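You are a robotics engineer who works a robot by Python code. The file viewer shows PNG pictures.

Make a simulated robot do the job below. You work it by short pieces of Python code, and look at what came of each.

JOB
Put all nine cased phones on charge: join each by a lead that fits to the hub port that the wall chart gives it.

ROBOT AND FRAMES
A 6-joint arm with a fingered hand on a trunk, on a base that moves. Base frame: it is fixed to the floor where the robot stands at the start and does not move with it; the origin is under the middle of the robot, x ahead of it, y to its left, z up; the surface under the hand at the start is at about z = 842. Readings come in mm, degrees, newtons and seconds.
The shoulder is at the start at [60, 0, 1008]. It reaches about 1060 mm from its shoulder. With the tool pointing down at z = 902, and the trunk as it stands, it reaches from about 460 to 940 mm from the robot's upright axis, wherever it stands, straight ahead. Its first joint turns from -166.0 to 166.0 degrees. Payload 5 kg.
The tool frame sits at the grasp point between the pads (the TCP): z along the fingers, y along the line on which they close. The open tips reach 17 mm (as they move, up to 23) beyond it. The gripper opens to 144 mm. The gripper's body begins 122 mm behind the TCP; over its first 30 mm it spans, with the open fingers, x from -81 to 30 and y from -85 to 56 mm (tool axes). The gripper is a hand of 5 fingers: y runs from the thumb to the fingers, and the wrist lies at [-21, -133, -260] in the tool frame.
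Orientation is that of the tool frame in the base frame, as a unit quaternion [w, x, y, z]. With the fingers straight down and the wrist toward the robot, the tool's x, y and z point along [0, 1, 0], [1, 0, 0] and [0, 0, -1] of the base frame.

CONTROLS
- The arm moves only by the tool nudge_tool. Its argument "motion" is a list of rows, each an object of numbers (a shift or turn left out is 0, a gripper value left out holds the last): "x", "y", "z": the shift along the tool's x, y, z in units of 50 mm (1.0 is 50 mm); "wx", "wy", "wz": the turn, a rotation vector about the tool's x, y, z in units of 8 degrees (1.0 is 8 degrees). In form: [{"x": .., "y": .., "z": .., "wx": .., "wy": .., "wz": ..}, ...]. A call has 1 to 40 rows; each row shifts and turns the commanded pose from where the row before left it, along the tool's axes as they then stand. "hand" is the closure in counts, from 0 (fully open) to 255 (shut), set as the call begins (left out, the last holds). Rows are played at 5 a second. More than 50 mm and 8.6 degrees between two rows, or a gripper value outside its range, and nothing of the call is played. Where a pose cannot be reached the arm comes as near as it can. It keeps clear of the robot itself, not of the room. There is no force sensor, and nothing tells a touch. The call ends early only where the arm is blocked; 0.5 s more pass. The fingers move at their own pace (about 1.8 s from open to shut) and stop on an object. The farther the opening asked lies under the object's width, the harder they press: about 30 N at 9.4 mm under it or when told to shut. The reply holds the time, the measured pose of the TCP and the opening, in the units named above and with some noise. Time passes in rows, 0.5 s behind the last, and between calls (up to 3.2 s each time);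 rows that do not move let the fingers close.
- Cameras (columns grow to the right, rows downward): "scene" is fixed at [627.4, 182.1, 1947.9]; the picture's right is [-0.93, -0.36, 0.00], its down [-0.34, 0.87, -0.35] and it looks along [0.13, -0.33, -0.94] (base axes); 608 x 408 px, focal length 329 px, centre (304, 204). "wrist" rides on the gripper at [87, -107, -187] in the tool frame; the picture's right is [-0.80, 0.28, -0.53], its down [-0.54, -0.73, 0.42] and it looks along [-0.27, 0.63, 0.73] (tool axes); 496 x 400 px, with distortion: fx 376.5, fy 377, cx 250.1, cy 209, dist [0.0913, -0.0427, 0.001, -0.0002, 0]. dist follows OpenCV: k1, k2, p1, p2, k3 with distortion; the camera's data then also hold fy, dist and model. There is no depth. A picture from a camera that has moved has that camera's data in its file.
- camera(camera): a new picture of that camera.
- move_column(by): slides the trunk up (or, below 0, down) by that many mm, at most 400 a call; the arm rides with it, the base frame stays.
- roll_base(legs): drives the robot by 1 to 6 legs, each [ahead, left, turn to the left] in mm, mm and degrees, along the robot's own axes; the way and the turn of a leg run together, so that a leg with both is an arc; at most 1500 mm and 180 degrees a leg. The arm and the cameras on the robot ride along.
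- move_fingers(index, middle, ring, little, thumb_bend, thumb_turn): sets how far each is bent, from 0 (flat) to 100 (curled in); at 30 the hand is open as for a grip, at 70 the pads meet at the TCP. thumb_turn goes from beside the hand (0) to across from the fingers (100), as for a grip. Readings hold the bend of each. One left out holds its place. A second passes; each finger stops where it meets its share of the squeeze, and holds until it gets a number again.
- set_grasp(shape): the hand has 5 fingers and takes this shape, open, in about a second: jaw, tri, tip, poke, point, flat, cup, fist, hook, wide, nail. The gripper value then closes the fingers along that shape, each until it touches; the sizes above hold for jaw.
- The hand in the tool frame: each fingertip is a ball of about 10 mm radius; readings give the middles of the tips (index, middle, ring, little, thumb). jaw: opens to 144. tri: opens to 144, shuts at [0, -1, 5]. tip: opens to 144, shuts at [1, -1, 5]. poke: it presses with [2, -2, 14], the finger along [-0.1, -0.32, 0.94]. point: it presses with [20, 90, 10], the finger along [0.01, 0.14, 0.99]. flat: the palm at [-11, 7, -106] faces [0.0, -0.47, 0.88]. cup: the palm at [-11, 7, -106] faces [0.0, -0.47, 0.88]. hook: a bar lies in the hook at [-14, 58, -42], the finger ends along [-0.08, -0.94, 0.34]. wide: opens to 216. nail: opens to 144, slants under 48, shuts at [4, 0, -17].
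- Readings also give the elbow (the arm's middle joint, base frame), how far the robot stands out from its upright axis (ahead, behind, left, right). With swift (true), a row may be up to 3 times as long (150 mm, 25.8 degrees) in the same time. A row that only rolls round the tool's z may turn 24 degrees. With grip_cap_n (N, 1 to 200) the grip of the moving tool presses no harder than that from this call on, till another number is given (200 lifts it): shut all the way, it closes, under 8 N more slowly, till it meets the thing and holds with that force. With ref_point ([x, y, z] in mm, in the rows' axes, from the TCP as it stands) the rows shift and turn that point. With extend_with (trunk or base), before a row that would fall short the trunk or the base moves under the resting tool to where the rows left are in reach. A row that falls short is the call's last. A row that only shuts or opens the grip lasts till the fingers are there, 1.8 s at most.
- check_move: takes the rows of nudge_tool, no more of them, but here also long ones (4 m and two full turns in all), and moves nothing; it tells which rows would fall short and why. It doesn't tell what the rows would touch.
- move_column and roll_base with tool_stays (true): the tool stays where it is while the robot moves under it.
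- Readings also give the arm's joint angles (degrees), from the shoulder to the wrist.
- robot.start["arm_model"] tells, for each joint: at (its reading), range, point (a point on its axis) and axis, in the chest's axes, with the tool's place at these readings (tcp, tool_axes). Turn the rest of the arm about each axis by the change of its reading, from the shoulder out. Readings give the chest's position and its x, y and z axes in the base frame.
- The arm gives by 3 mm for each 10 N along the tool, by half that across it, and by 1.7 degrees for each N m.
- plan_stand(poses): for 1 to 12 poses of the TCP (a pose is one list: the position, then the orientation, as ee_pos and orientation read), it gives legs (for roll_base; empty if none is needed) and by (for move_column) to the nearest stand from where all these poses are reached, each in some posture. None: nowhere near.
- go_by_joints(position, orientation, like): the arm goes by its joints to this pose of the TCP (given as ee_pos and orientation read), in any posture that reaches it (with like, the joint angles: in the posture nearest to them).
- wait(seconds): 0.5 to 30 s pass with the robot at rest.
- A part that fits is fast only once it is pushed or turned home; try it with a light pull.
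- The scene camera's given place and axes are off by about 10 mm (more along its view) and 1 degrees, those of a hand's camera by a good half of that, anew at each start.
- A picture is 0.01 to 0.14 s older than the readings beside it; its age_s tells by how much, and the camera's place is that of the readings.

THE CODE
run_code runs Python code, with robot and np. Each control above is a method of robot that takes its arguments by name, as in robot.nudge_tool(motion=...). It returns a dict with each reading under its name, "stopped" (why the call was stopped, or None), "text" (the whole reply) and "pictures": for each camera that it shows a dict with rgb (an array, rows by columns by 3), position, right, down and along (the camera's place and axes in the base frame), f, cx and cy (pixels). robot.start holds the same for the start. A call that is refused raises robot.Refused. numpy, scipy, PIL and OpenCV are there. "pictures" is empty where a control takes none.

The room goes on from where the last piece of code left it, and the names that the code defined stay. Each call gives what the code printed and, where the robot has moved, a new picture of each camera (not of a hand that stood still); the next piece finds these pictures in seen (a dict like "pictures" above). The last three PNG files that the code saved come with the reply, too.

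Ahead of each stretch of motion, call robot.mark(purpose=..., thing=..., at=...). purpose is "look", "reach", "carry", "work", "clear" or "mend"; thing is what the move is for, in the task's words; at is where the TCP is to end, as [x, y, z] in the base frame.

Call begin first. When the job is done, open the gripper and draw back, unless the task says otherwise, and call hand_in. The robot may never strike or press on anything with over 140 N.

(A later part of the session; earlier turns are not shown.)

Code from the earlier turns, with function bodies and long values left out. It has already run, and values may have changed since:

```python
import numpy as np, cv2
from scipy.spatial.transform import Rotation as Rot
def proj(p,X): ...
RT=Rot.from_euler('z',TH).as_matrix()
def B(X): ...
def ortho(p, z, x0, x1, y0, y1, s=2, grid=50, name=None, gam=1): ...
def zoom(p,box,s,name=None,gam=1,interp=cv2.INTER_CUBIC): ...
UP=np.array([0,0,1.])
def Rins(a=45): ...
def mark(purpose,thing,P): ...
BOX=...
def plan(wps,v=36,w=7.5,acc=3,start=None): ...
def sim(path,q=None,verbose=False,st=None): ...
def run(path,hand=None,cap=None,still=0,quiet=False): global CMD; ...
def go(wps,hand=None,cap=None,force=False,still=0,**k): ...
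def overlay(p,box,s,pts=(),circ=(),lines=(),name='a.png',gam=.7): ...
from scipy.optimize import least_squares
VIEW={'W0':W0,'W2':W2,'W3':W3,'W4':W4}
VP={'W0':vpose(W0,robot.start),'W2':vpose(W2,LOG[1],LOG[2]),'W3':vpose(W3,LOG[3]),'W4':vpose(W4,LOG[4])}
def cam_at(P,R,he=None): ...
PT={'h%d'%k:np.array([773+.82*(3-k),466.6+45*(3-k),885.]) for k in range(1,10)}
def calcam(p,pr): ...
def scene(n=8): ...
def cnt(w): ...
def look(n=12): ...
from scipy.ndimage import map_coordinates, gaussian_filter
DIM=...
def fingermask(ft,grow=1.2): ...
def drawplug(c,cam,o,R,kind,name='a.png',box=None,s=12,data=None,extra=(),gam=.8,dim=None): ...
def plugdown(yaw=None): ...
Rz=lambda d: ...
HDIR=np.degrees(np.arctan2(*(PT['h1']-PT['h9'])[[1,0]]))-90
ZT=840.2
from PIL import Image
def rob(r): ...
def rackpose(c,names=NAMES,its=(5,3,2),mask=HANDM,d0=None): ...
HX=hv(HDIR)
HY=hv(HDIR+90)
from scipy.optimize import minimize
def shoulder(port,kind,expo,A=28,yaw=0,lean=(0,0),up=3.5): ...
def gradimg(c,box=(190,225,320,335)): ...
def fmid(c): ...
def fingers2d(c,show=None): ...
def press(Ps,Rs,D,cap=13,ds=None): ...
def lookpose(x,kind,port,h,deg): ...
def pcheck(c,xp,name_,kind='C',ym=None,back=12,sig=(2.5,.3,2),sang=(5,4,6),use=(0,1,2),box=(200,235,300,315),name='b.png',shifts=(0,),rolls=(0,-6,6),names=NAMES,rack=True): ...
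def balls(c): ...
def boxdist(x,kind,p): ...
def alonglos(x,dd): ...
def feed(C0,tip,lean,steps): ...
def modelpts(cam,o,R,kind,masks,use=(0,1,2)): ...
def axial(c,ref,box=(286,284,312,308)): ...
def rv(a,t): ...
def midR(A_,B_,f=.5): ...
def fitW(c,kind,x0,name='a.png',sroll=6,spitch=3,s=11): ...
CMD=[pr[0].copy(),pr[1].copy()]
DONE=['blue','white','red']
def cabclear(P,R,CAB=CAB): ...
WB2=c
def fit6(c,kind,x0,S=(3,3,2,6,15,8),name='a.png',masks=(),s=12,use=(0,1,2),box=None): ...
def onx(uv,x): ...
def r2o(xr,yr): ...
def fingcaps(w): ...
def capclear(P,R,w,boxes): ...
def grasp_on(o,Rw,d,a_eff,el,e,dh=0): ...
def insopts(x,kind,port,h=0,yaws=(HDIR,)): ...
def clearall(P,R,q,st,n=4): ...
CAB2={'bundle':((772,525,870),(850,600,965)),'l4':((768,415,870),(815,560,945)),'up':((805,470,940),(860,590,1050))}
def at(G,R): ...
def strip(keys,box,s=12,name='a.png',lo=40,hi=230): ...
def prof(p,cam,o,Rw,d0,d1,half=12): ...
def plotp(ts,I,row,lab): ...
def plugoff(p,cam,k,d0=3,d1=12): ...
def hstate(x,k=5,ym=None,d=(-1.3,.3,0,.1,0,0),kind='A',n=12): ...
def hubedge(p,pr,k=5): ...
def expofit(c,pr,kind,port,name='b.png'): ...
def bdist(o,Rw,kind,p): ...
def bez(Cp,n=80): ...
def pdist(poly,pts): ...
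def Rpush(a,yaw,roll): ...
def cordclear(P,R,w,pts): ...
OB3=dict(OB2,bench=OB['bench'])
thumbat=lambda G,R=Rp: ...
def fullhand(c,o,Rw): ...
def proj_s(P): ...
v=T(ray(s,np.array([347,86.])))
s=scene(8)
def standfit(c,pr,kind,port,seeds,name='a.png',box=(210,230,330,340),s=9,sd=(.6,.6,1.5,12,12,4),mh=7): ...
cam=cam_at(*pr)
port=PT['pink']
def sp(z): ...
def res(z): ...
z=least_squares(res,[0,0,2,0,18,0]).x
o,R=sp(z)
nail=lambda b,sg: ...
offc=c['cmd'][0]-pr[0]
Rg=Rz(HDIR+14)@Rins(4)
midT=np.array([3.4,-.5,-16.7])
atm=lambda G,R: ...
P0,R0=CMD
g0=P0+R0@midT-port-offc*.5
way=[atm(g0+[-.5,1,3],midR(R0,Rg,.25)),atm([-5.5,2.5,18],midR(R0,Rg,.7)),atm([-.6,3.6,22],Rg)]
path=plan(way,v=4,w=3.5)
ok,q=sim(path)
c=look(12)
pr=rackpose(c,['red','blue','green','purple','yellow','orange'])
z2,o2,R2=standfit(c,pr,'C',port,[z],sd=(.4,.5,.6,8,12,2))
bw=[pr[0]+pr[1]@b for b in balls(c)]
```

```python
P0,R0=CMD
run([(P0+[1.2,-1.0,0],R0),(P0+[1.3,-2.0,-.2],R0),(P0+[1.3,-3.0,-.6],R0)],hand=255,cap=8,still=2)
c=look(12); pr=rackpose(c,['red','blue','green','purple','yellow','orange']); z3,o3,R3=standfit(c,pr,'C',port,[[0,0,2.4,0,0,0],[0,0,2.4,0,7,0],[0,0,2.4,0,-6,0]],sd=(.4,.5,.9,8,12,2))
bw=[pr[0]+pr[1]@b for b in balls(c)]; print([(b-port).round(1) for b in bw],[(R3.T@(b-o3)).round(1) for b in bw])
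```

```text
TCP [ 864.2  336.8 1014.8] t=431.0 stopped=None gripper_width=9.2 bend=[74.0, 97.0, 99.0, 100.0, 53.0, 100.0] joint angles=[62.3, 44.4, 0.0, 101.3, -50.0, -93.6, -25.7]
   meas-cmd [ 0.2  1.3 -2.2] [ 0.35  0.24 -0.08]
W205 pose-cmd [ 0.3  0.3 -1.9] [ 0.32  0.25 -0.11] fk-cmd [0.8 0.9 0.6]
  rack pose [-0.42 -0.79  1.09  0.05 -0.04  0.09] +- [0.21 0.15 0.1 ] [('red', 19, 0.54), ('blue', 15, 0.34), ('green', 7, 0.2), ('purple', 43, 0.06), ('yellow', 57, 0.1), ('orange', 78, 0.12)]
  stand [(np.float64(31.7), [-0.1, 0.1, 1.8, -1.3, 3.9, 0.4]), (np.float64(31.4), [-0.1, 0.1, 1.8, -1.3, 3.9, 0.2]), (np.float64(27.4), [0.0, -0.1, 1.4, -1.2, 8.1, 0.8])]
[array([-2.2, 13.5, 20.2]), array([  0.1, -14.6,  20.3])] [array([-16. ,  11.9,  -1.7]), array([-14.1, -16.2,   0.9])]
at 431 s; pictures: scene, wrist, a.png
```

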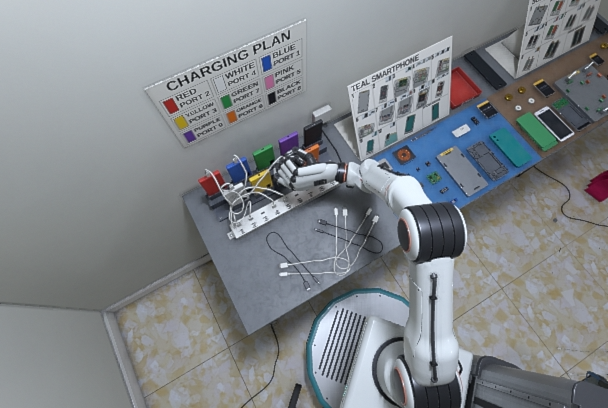

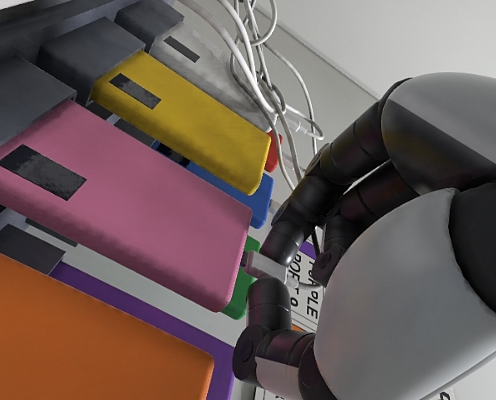

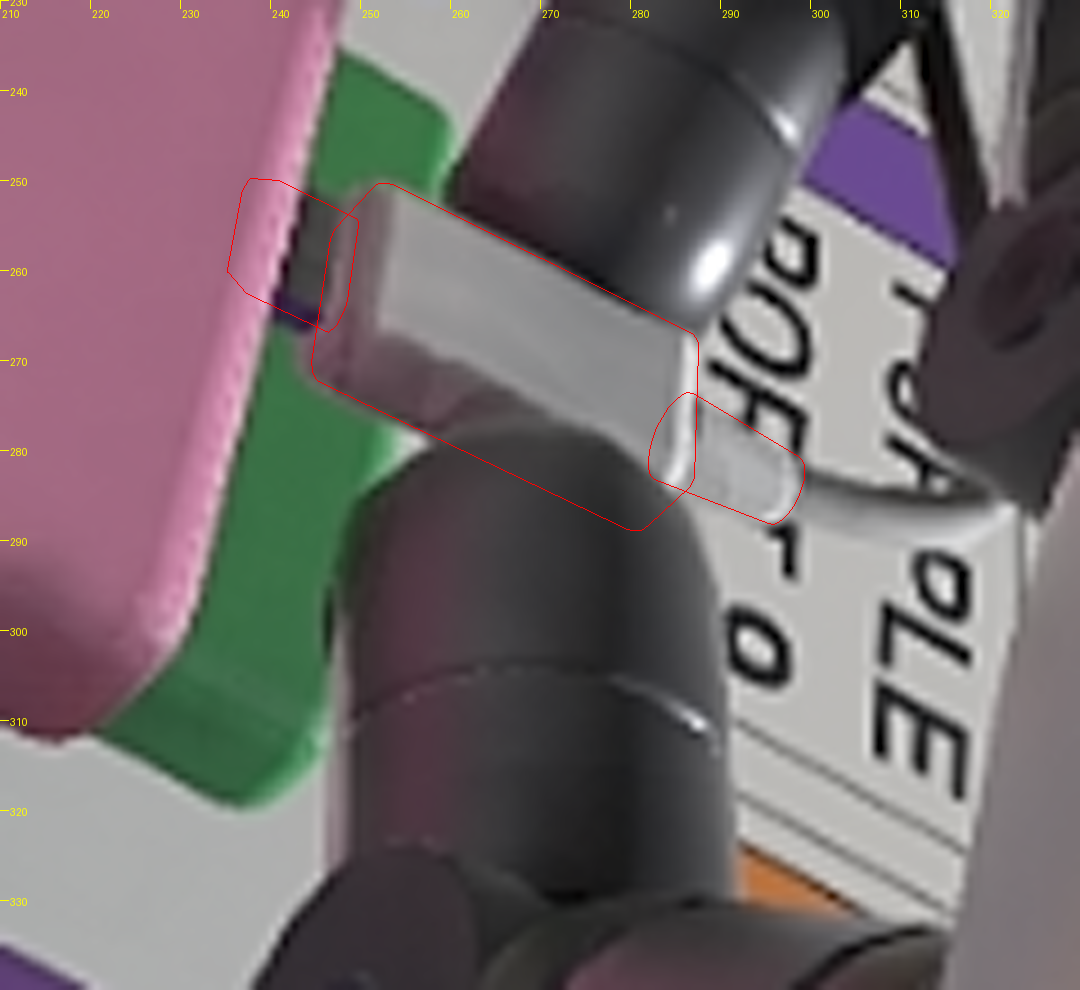

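```python
P0,R0=CMD
run([(P0+[.2,-.8,-1.5],R0),(P0+[.3,-1.2,-3.2],R0),(P0+[.3,-1.0,-5],R0),(P0+[.4,-1.2,-6.5],R0),(P0+[.3,-1.0,-8],R0)],cap=15,still=1)
c=look(12); pr=rackpose(c,['red','blue','green','purple','yellow','orange']); z4,o4,R4=standfit(c,pr,'C',port,[[0,0,4,0,0,0],[0,0,2.4,0,0,0],[0,0,5.5,0,0,0],[0,0,6.9,0,0,0]],sd=(.4,.5,3,5,6,2))
bw=[pr[0]+pr[1]@b for b in balls(c)]; print([(b-port).round(1) for b in bw],[(R4.T@(b-o4)).round(1) for b in bw])
```

```text
TCP [ 862.7  335.5 1011.7] t=432.4 stopped=None gripper_width=7.1 bend=[74.0, 100.0, 100.0, 100.0, 53.0, 100.0] joint angles=[62.3, 45.0, 0.0, 101.0, -50.0, -93.6, -26.1]
   meas-cmd [-1.5  1.   2.7] [ 0.27  0.21 -0.16]
W206 pose-cmd [-0.6  0.8  3.3] [ 0.22  0.22 -0.12] fk-cmd [1.1 1.7 4. ]
  rack pose [ 0.56 -0.47 -0.2   0.09 -0.05  0.07] +- [0.21 0.16 0.11] [('red', 16, 0.57), ('blue', 8, 0.26), ('green', 3, 0.21), ('purple', 40, 0.08), ('yellow', 55, 0.1), ('orange', 76, 0.12)]
  stand [(np.float64(26.5), [-0.0, 0.0, 3.0, -1.0, 5.0, -0.1]), (np.float64(25.3), [-0.0, 0.0, 3.4, -1.9, 4.1, -0.5]), (np.float64(25.0), [-0.0, 0.1, 3.5, -2.1, 3.8, -0.4])]
[array([-1.3,  8.5, 16.3]), array([  1.4, -12.4,  19.1])] [array([-13.1,   6.7,  -1.1]), array([-14. , -14.2,   2. ])]
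at 432 s; pictures: scene, wrist, a.png
```

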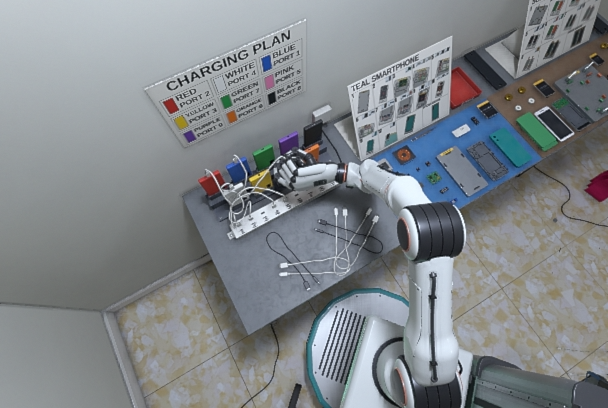

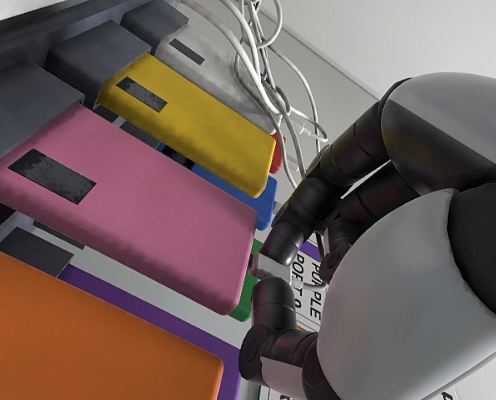

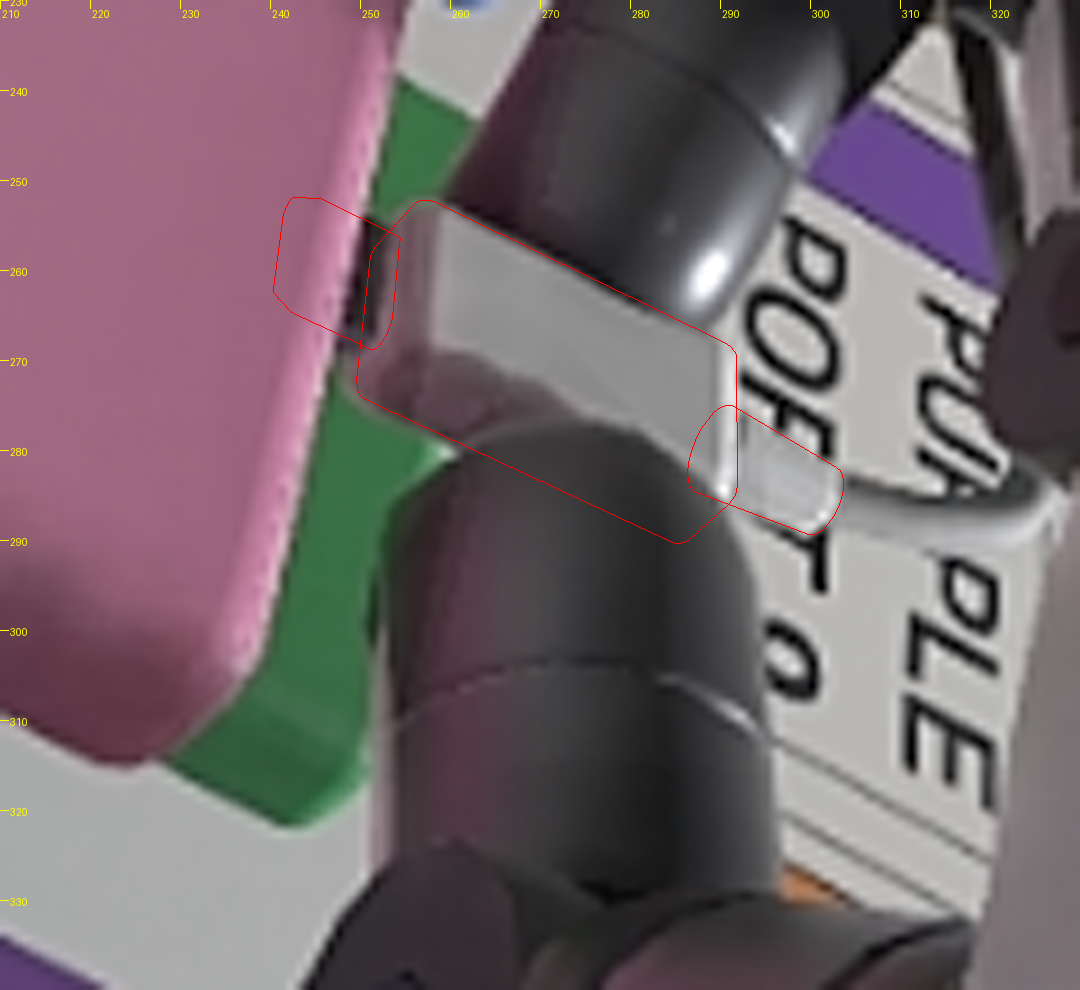

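```python
P0,R0=CMD
run([(P0+[.2,-1.0,-.6],R0),(P0+[.4,-2.0,-1.6],R0),(P0+[.4,-2.4,-2.8],R0),(P0+[.3,-2.0,-4],R0)],still=1)
c=look(12); pr=rackpose(c,['red','blue','green','purple','yellow','orange']); z4,o4,R4=standfit(c,pr,'C',port,[[0,0,4.5,0,0,0],[0,0,3,0,0,0],[0,0,5.5,0,0,0],[0,0,6.9,0,0,0]],sd=(.4,.5,3,5,6,2))
```

```text
TCP [ 865.5  333.4 1006.4] t=433.5 stopped=None gripper_width=3.2 bend=[74.0, 100.0, 100.0, 100.0, 55.0, 100.0] joint angles=[62.5, 45.9, 0.0, 100.4, -49.9, -93.9, -26.2]
   meas-cmd [1.  0.9 1.4] [ 0.27  0.03 -0.08]
W207 pose-cmd [1.4 0.1 1.5] [ 0.3   0.14 -0.13] fk-cmd [1.8 1.1 2.6]
  rack pose [-0.9  -0.14  0.15  0.06 -0.01  0.08] +- [0.22 0.17 0.14] [('red', 15, 0.57), ('blue', 4, 0.23), ('purple', 36, 0.07), ('yellow', 55, 0.09), ('orange', 65, 0.1)]
  stand [(np.float64(16.8), [-0.1, 0.1, 5.9, -0.2, 1.7, 0.2]), (np.float64(16.6), [-0.0, 0.1, 5.9, -0.1, 1.9, 0.2]), (np.float64(16.6), [-0.0, 0.1, 5.9, -0.1, 1.9, 0.2])]
at 434 s; pictures: scene, wrist, a.png
```

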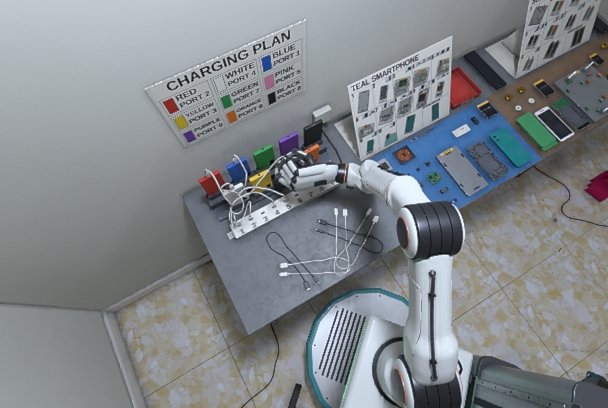

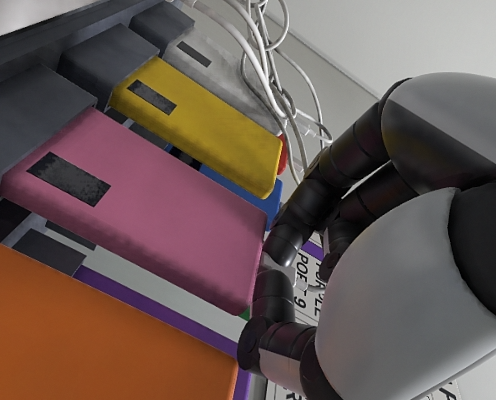

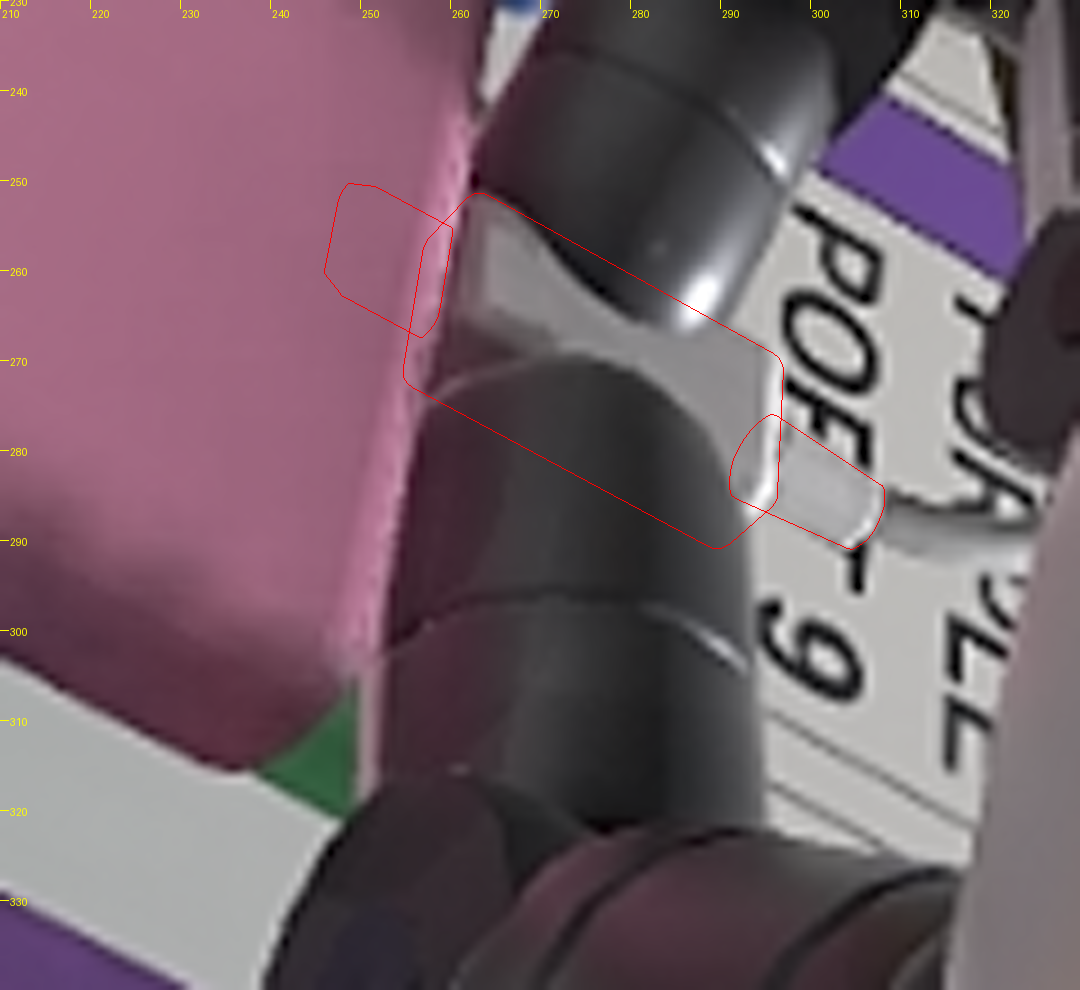

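```python
P0,R0=CMD; run([(P0+[0,1,2.5],R0)]); run([tuple(CMD)],hand=cnt(20))
Ps,Rs=shoulder(port,'C',1.0,A=24,yaw=4,up=5); Ps=Ps+[.5,.6,.6]
go([(CMD[0]+[0,0,9],midR(CMD[1],Rs,.4)),(Ps,Rs)],v=8,w=4.5)
c=look(12); pr=rackpose(c); z4,o4,R4=standfit(c,pr,'C',port,[[0,0,6,0,0,0],[0,0,5,0,0,0],[0,0,6.9,0,0,0]],sd=(.4,.5,3,4,4,2),box=(190,220,320,340),s=8)
bw=[pr[0]+pr[1]@b for b in balls(c)]; print([(b-port).round(1) for b in bw])
```

```text
TCP [ 866.2  334.  1007.4] t=434.0 stopped=None gripper_width=2.7 bend=[75.0, 100.0, 100.0, 100.0, 55.0, 100.0] joint angles=[62.4, 45.6, 0.0, 100.7, -49.9, -93.7, -26.2]
   meas-cmd [ 1.6  0.6 -0.1] [ 0.35  0.24 -0.08]
TCP [ 866.   334.8 1006.9] t=435.5 stopped=None gripper_width=19.8 bend=[72.0, 94.0, 95.0, 97.0, 50.0, 100.0] joint angles=[62.4, 45.7, 0.0, 100.6, -49.9, -93.9, -26.3]
   meas-cmd [ 1.4  1.3 -0.6] [ 0.35  0.24 -0.08]
  sim: rows 7 err 0.0 jump 5 margin 41 q5 68..92 clear 14 ('knuckle', 'front') q [ 58.  33.   0. 106. -64. -68. -13.]
TCP [ 863.3  333.9 1017.7] t=437.4 stopped=None gripper_width=19.9 bend=[72.0, 93.0, 95.0, 96.0, 50.0, 100.0] joint angles=[58.3, 32.5, 0.0, 106.0, -63.7, -67.7, -12.2]
   meas-cmd [-1.4  1.  -1.2] [0.09 0.02 0.06]
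W208 pose-cmd [-1.6  0.4 -1.3] [0.09 0.09 0.03] fk-cmd [-0.4  1.5 -0.4]
  rack pose [ 1.27 -0.1   0.98  0.19  0.   -0.02] +- [0.18 0.09 0.06] [('red', 39, 0.25), ('blue', 32, 0.08), ('green', 18, 0.06), ('purple', 18, 0.09), ('white', 68, 0.28), ('yellow', 83, 0.11), ('pink', 87, 0.15), ('orange', 64, 0.07)]
  stand [(np.float64(54.7), [0.0, -0.2, 6.0, -3.1, 0.9, 1.0]), (np.float64(51.0), [-0.0, -0.2, 6.1, -2.4, 1.3, 1.2]), (np.float64(50.8), [-0.0, -0.2, 6.1, -2.2, 1.5, 1.2])]
[array([-0.7, 21.7, 29.3]), array([  0.8, -17.5,  30.3])]
at 437 s; pictures: scene, wrist, a.png
```

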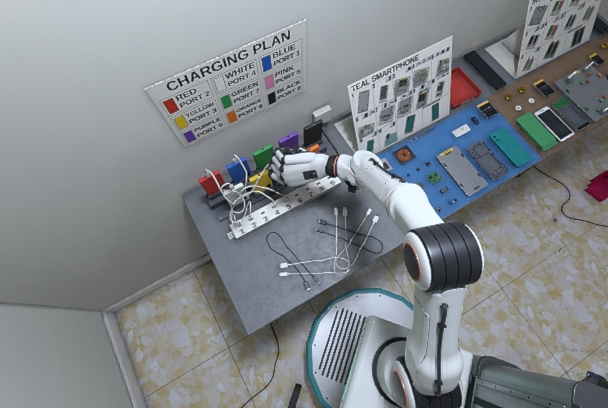

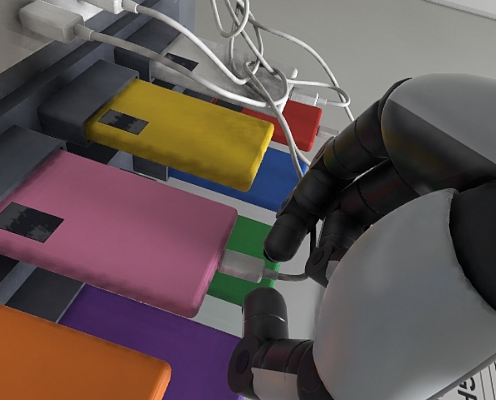

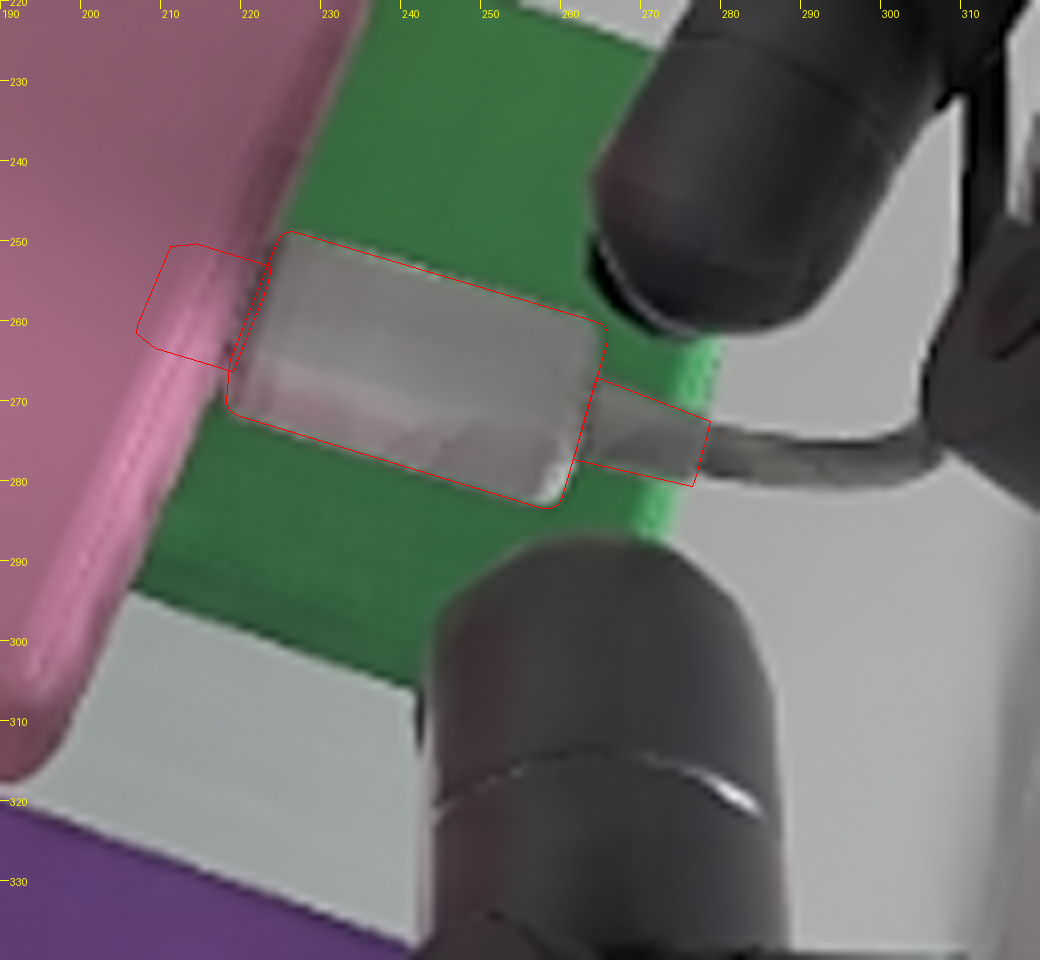

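```python
Ps2=CMD[0]+[-.4,-.6,0]; mark('work','lead 3 phone plug into the pink phone',Ps2-UP*10)
press(Ps2,Rs,10.3,ds=((2.5,0,0),(5,0,0),(7.3,.3,.4),(9,0,-.3),(10.3,0,0)))
c=look(12); pr=rackpose(c); z4,o4,R4=standfit(c,pr,'C',port,[[0,0,6.9,0,0,0],[0,0,6,0,0,0],[0,0,7.5,0,0,0]],sd=(.4,.5,3,4,4,2),box=(190,220,320,340),s=8)
```

```text
TCP [ 864.5  333.6 1018.3] t=438.9 stopped=None gripper_width=3.5 bend=[75.0, 97.0, 98.0, 100.0, 54.0, 100.0] joint angles=[58.4, 32.5, 0.0, 105.9, -63.7, -67.8, -12.2]
   meas-cmd [ 0.3  1.3 -0.6] [0.09 0.02 0.06]
TCP [ 865.1  333.5 1017. ] t=440.2 stopped=None gripper_width=3.5 bend=[75.0, 100.0, 100.0, 100.0, 55.0, 100.0] joint angles=[58.3, 33.0, 0.0, 105.6, -63.4, -67.8, -12.6]
   meas-cmd [0.9 1.2 8.4] [ 0.21 -0.03  0.14]
W209 pose-cmd [0.4 0.7 8.1] [ 0.25 -0.01  0.13] fk-cmd [2.4 1.3 8.4]
  rack pose [ 0.53  0.12  0.27  0.04 -0.02 -0.03] +- [0.18 0.09 0.06] [('red', 39, 0.21), ('blue', 32, 0.08), ('green', 16, 0.08), ('purple', 16, 0.12), ('white', 69, 0.29), ('yellow', 82, 0.14), ('pink', 86, 0.22), ('orange', 65, 0.08)]
  stand [(np.float64(24.7), [-0.0, -0.1, 6.1, -1.8, -0.1, 0.0]), (np.float64(24.2), [-0.0, -0.1, 6.1, -1.3, 0.3, 0.1]), (np.float64(23.8), [0.0, -0.2, 6.1, -1.1, 0.6, 0.1])]
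at 440 s; pictures: scene, wrist, a.png
```

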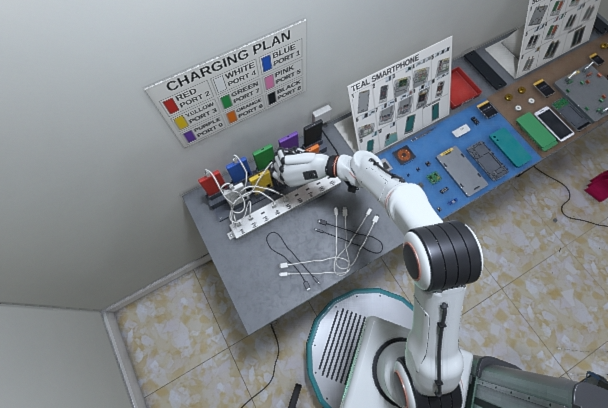

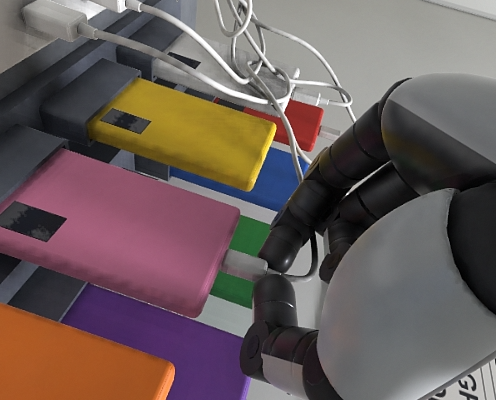

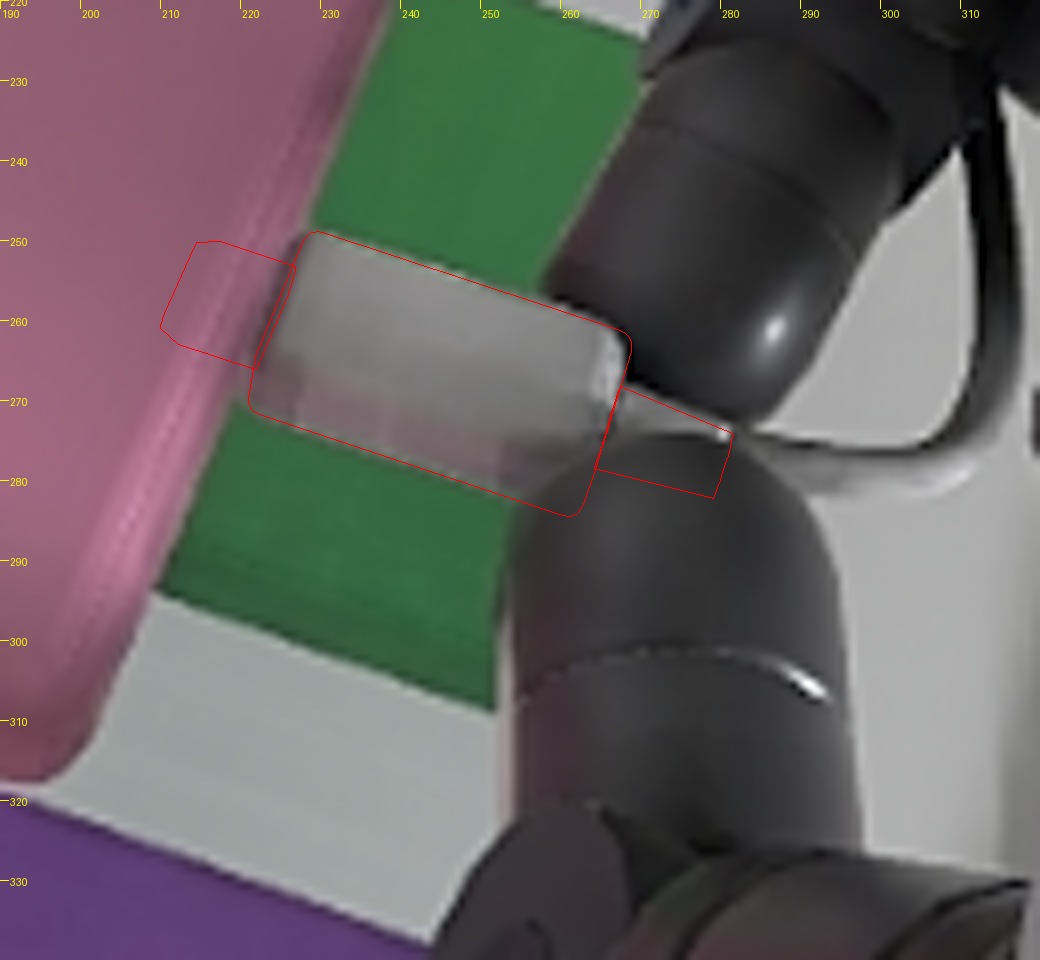

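```python
P0,R0=CMD; run([(P0+UP*4,R0),(P0+UP*8,R0),(P0+UP*11.2,R0)],still=1)
c=look(12); pr=rackpose(c); z4,o4,R4=standfit(c,pr,'C',port,[[0,0,6.1,0,0,0],[0,0,5,0,0,0],[0,0,6.9,0,0,0]],sd=(.4,.5,3,4,4,2),box=(190,220,320,340),s=8)
c158=calcam(VIEW['W158'],VP['W158']); c158['pr']=VP['W158']; c158['ft']=VIEW['W158']['r']['fingertips']; p158=rackpose(c158,['red','blue','green','white'])
_=standfit(c158,p158,'C',PT['red'],[[0,0,6.1,0,0,0],[0,0,5,0,0,0],[0,0,6.9,0,0,0]],sd=(.4,.5,3,4,4,2),box=(190,220,320,340),s=8,name='b.png')
s=scene(12); ortho(s,ZT+5,430,860,60,720,s=1.8,name='c.png',gam=.8)
```

```text
TCP [ 863.7  332.3 1018.4] t=441.4 stopped=None gripper_width=2.7 bend=[75.0, 100.0, 100.0, 100.0, 55.0, 100.0] joint angles=[58.4, 32.5, 0.0, 105.8, -63.7, -67.8, -12.0]
   meas-cmd [-0.5  0.  -1.4] [0.24 0.08 0.03]
W210 pose-cmd [-0.7 -0.6 -1.7] [0.26 0.09 0.04] fk-cmd [1.  0.8 0.4]
  rack pose [0.86 0.94 1.19 0.11 0.01 0.02] +- [0.17 0.09 0.05] [('red', 38, 0.2), ('blue', 33, 0.06), ('green', 20, 0.07), ('purple', 18, 0.1), ('white', 68, 0.27), ('yellow', 83, 0.14), ('pink', 88, 0.17), ('orange', 64, 0.08)]
  stand [(np.float64(32.4), [-0.0, -0.1, 5.5, -1.8, 0.9, 0.2]), (np.float64(26.1), [-0.0, -0.1, 6.2, -2.5, 0.3, 0.3]), (np.float64(25.1), [-0.0, -0.1, 7.2, -2.4, 0.1, 0.3])]
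Traceback (most recent call last):
  File "code336", line 3, in <module>
    c158=calcam(VIEW['W158'],VP['W158']); c158['pr']=VP['W158']; c158['ft']=VIEW['W158']['r']['fingertips']; p158=rackpose(c158,['red','blue','green','white'])
                                                                            ~~~~~~~~~~~~~~~~~^^^^^^^^^^^^^^
KeyError: 'fingertips'
at 441 s; pictures: scene, wrist, a.png
```

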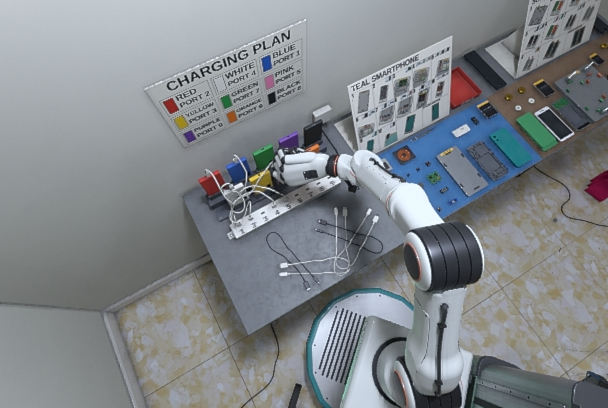

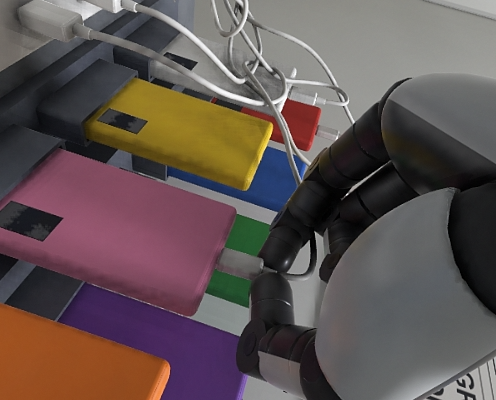

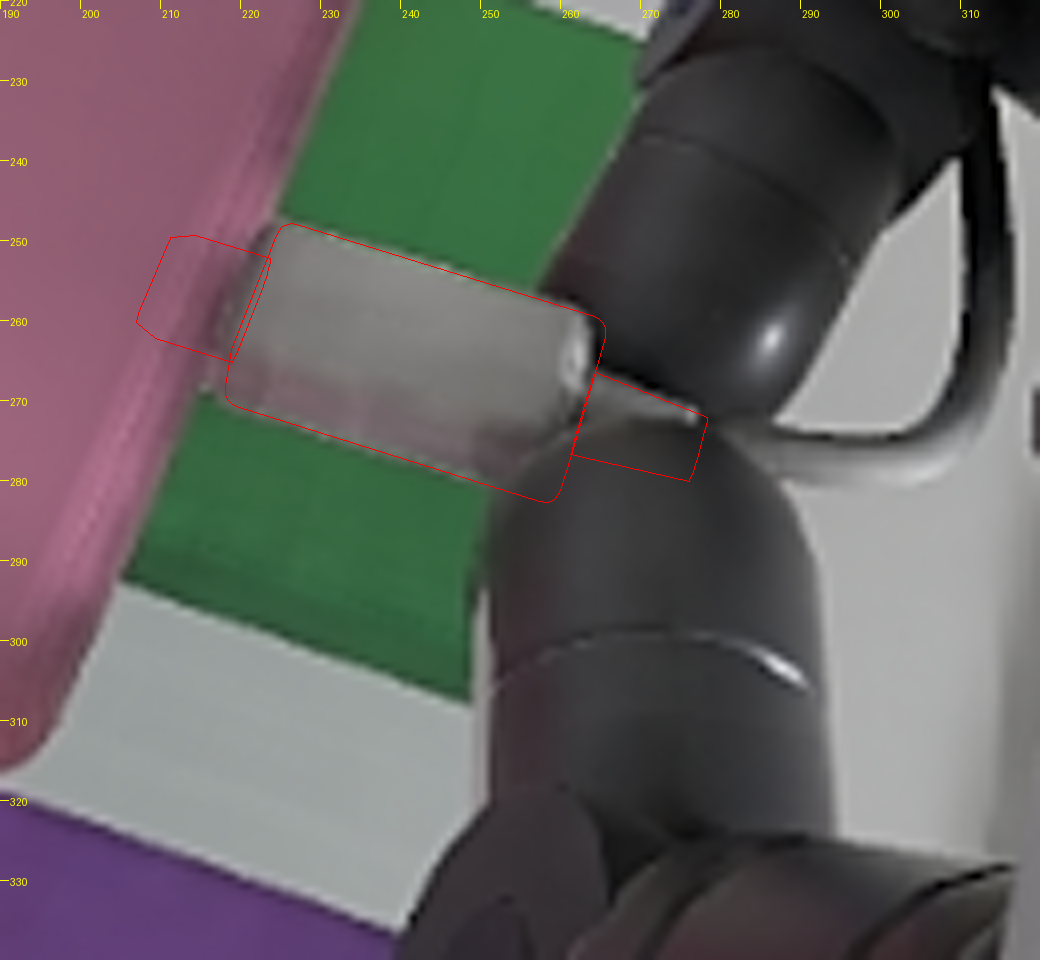

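```python
DONE.append('pink')
def view(k,ft=None):
    c=calcam(VIEW[k],VP[k]); c['pr']=VP[k]; c['ft']=ft if ft is not None else WB2['ft']; c['key']=k; return c
s=scene(12); ortho(s,ZT+5,430,860,60,720,s=1.8,name='c.png',gam=.8)
c162=view('W162'); c189=view('W189')
overlay(c189,(0,165,80,250),12,name='a.png',gam=.7); overlay(c189,(150,10,250,85),11,name='b.png',gam=.6)
```

```text
at 441 s; pictures: c.png, a.png, b.png
```

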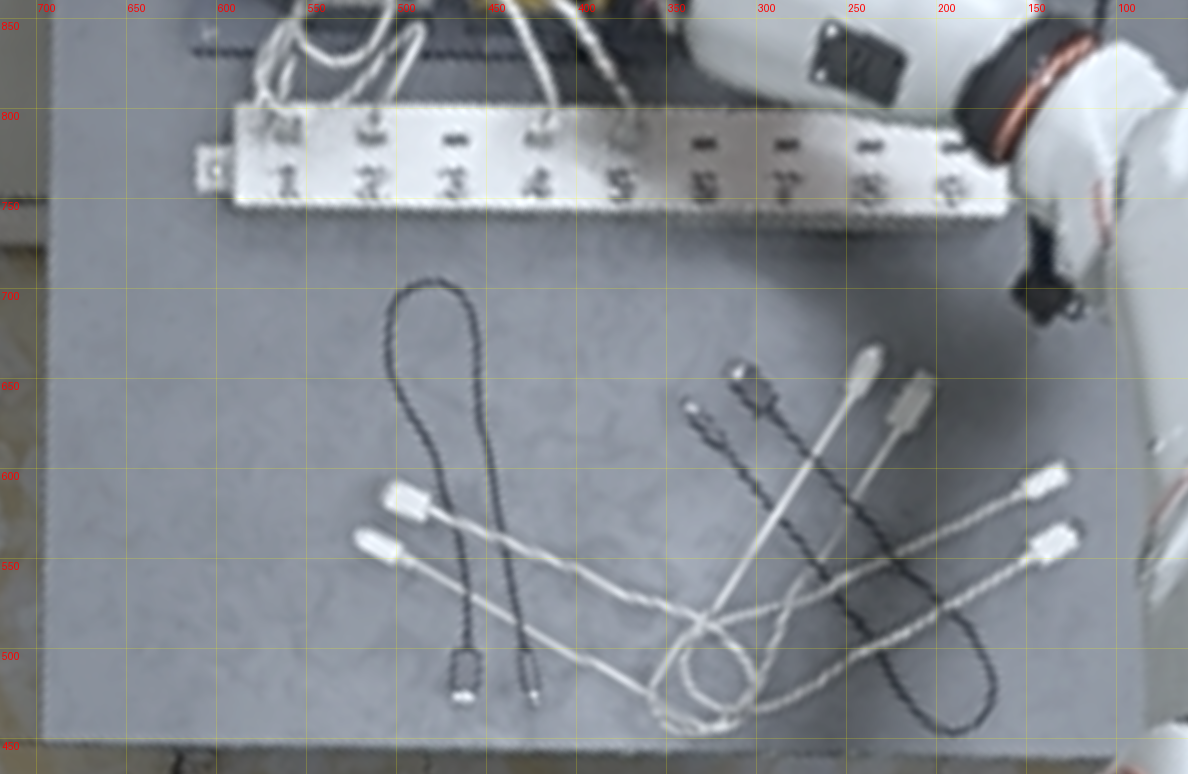

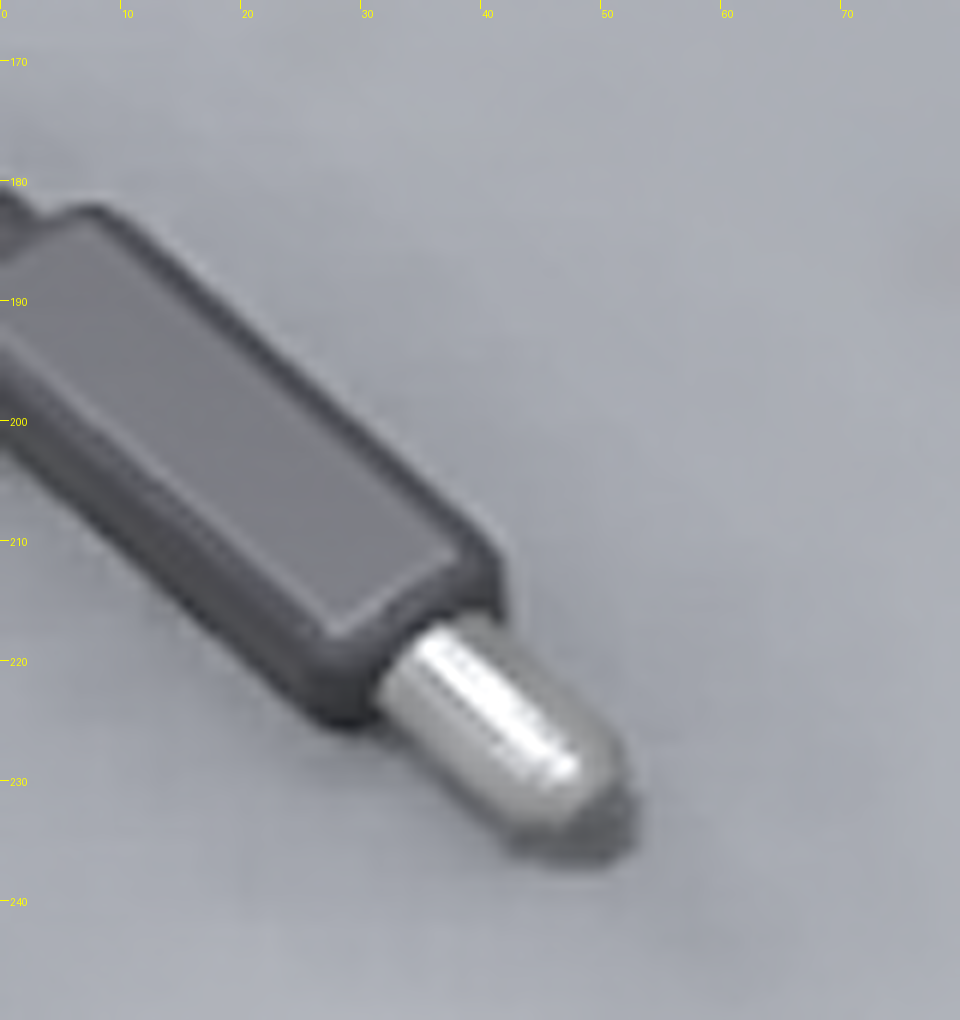

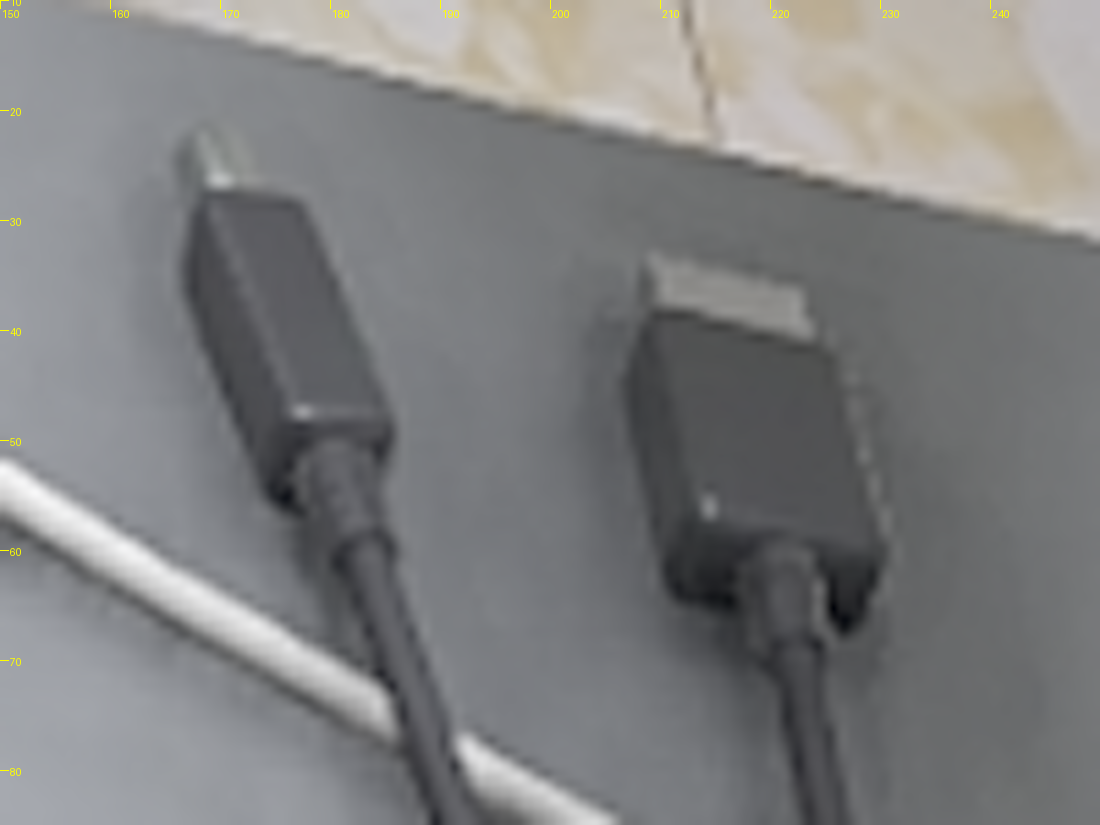

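```python
import inspect
c=look(8); Image.fromarray(c['rgb']).resize((992,800),Image.BICUBIC).save('a.png')
sc=scene(8)
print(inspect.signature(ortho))
print(PT); print(BOX); print(OB3); print(CAB2)
```

```text
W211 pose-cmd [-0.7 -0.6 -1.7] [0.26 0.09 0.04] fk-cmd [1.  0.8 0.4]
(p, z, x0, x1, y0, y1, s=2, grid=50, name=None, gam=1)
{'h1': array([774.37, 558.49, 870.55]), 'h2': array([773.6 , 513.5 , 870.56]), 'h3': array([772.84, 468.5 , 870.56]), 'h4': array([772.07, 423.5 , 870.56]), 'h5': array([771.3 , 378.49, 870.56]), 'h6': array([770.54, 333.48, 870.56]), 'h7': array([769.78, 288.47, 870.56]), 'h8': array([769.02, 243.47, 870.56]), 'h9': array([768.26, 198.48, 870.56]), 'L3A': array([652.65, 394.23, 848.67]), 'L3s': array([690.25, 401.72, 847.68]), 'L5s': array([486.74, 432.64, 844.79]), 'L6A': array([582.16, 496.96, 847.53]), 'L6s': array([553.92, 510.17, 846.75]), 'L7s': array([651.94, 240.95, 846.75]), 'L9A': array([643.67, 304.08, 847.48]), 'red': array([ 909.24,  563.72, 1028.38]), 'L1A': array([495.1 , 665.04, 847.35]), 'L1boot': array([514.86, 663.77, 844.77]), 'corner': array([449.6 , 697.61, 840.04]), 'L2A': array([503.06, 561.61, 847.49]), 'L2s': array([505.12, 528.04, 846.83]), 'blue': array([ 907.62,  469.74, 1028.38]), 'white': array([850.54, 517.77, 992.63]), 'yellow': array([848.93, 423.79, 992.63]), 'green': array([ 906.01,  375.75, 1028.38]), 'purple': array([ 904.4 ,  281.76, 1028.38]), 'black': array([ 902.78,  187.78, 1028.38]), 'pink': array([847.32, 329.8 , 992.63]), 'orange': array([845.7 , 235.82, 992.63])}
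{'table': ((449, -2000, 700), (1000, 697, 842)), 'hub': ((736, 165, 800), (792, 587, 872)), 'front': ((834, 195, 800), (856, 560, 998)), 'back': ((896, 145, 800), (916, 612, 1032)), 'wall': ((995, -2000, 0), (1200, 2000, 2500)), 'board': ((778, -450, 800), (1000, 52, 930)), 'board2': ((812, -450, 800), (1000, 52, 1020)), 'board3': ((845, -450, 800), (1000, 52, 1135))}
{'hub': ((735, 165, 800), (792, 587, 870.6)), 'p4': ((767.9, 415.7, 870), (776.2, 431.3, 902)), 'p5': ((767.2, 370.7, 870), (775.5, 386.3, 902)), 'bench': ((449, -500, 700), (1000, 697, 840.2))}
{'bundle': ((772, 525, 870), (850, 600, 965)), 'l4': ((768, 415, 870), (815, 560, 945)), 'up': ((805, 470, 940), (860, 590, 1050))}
at 441 s; pictures: a.png
```

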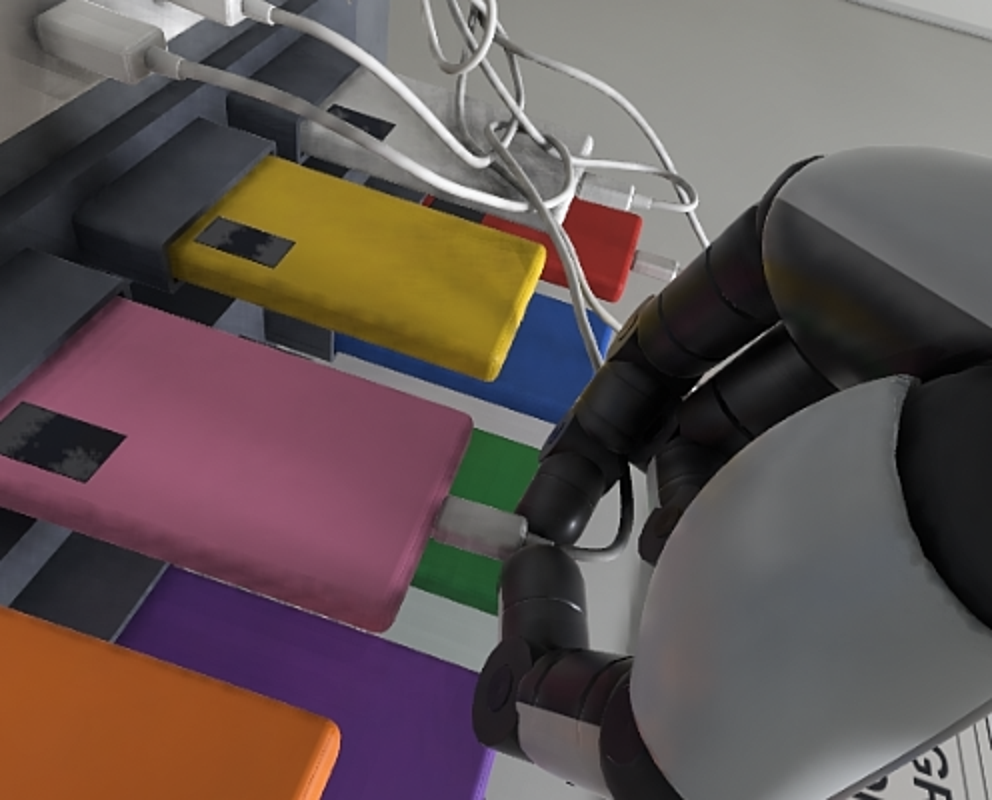

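```python
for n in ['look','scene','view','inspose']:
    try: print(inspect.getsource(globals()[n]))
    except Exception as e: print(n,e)
ortho(sc,ZT+4,440,800,80,700,s=2,name='a.png')
v=view(189); zoom(v,(0,0,496,400),2,'b.png',gam=.7)
v=view(162); zoom(v,(0,0,496,400),2,'c.png',gam=.7)
```

```text
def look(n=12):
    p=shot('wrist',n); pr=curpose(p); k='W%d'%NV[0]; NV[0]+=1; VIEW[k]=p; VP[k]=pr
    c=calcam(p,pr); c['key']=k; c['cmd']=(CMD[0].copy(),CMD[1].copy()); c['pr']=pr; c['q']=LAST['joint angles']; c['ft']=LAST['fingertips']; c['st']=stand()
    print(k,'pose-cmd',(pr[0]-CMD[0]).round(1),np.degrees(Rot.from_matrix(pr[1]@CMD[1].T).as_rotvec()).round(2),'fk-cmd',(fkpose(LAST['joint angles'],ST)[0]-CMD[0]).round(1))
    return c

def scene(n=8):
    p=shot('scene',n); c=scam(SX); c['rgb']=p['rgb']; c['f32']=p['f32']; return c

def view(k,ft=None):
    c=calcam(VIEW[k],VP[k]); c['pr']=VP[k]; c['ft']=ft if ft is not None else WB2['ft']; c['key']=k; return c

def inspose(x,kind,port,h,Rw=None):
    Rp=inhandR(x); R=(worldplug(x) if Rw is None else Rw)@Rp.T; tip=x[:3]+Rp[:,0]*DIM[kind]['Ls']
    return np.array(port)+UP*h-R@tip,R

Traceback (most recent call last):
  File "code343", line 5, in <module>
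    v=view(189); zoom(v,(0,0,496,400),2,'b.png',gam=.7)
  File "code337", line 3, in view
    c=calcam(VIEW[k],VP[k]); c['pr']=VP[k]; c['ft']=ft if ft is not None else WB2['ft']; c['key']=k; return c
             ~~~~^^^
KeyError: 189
at 441 s; pictures: a.png
```

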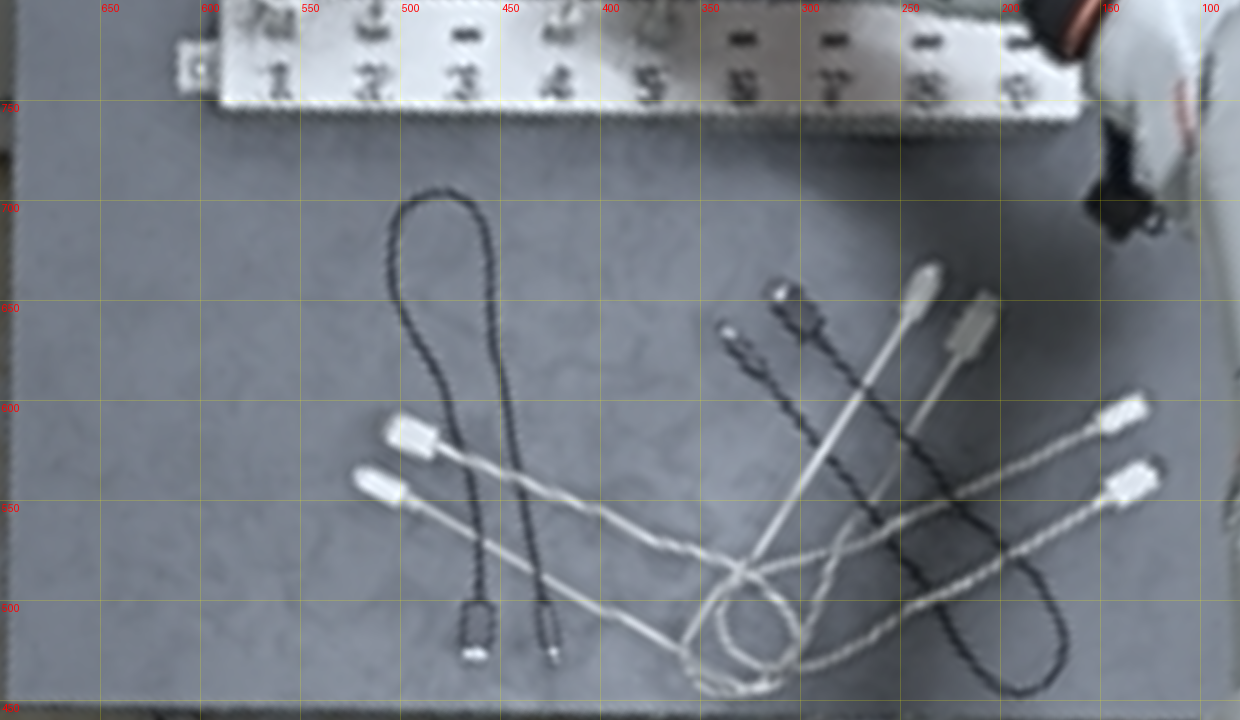

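```python
v=view('W189'); zoom(v,(0,0,496,400),2,'b.png',gam=.7)
v2=view('W162'); zoom(v2,(0,0,496,400),2,'c.png',gam=.7)
v3=view('W185'); zoom(v3,(0,0,496,400),2,'a.png',gam=.7)
```

```text
at 441 s; pictures: b.png, c.png, a.png
```

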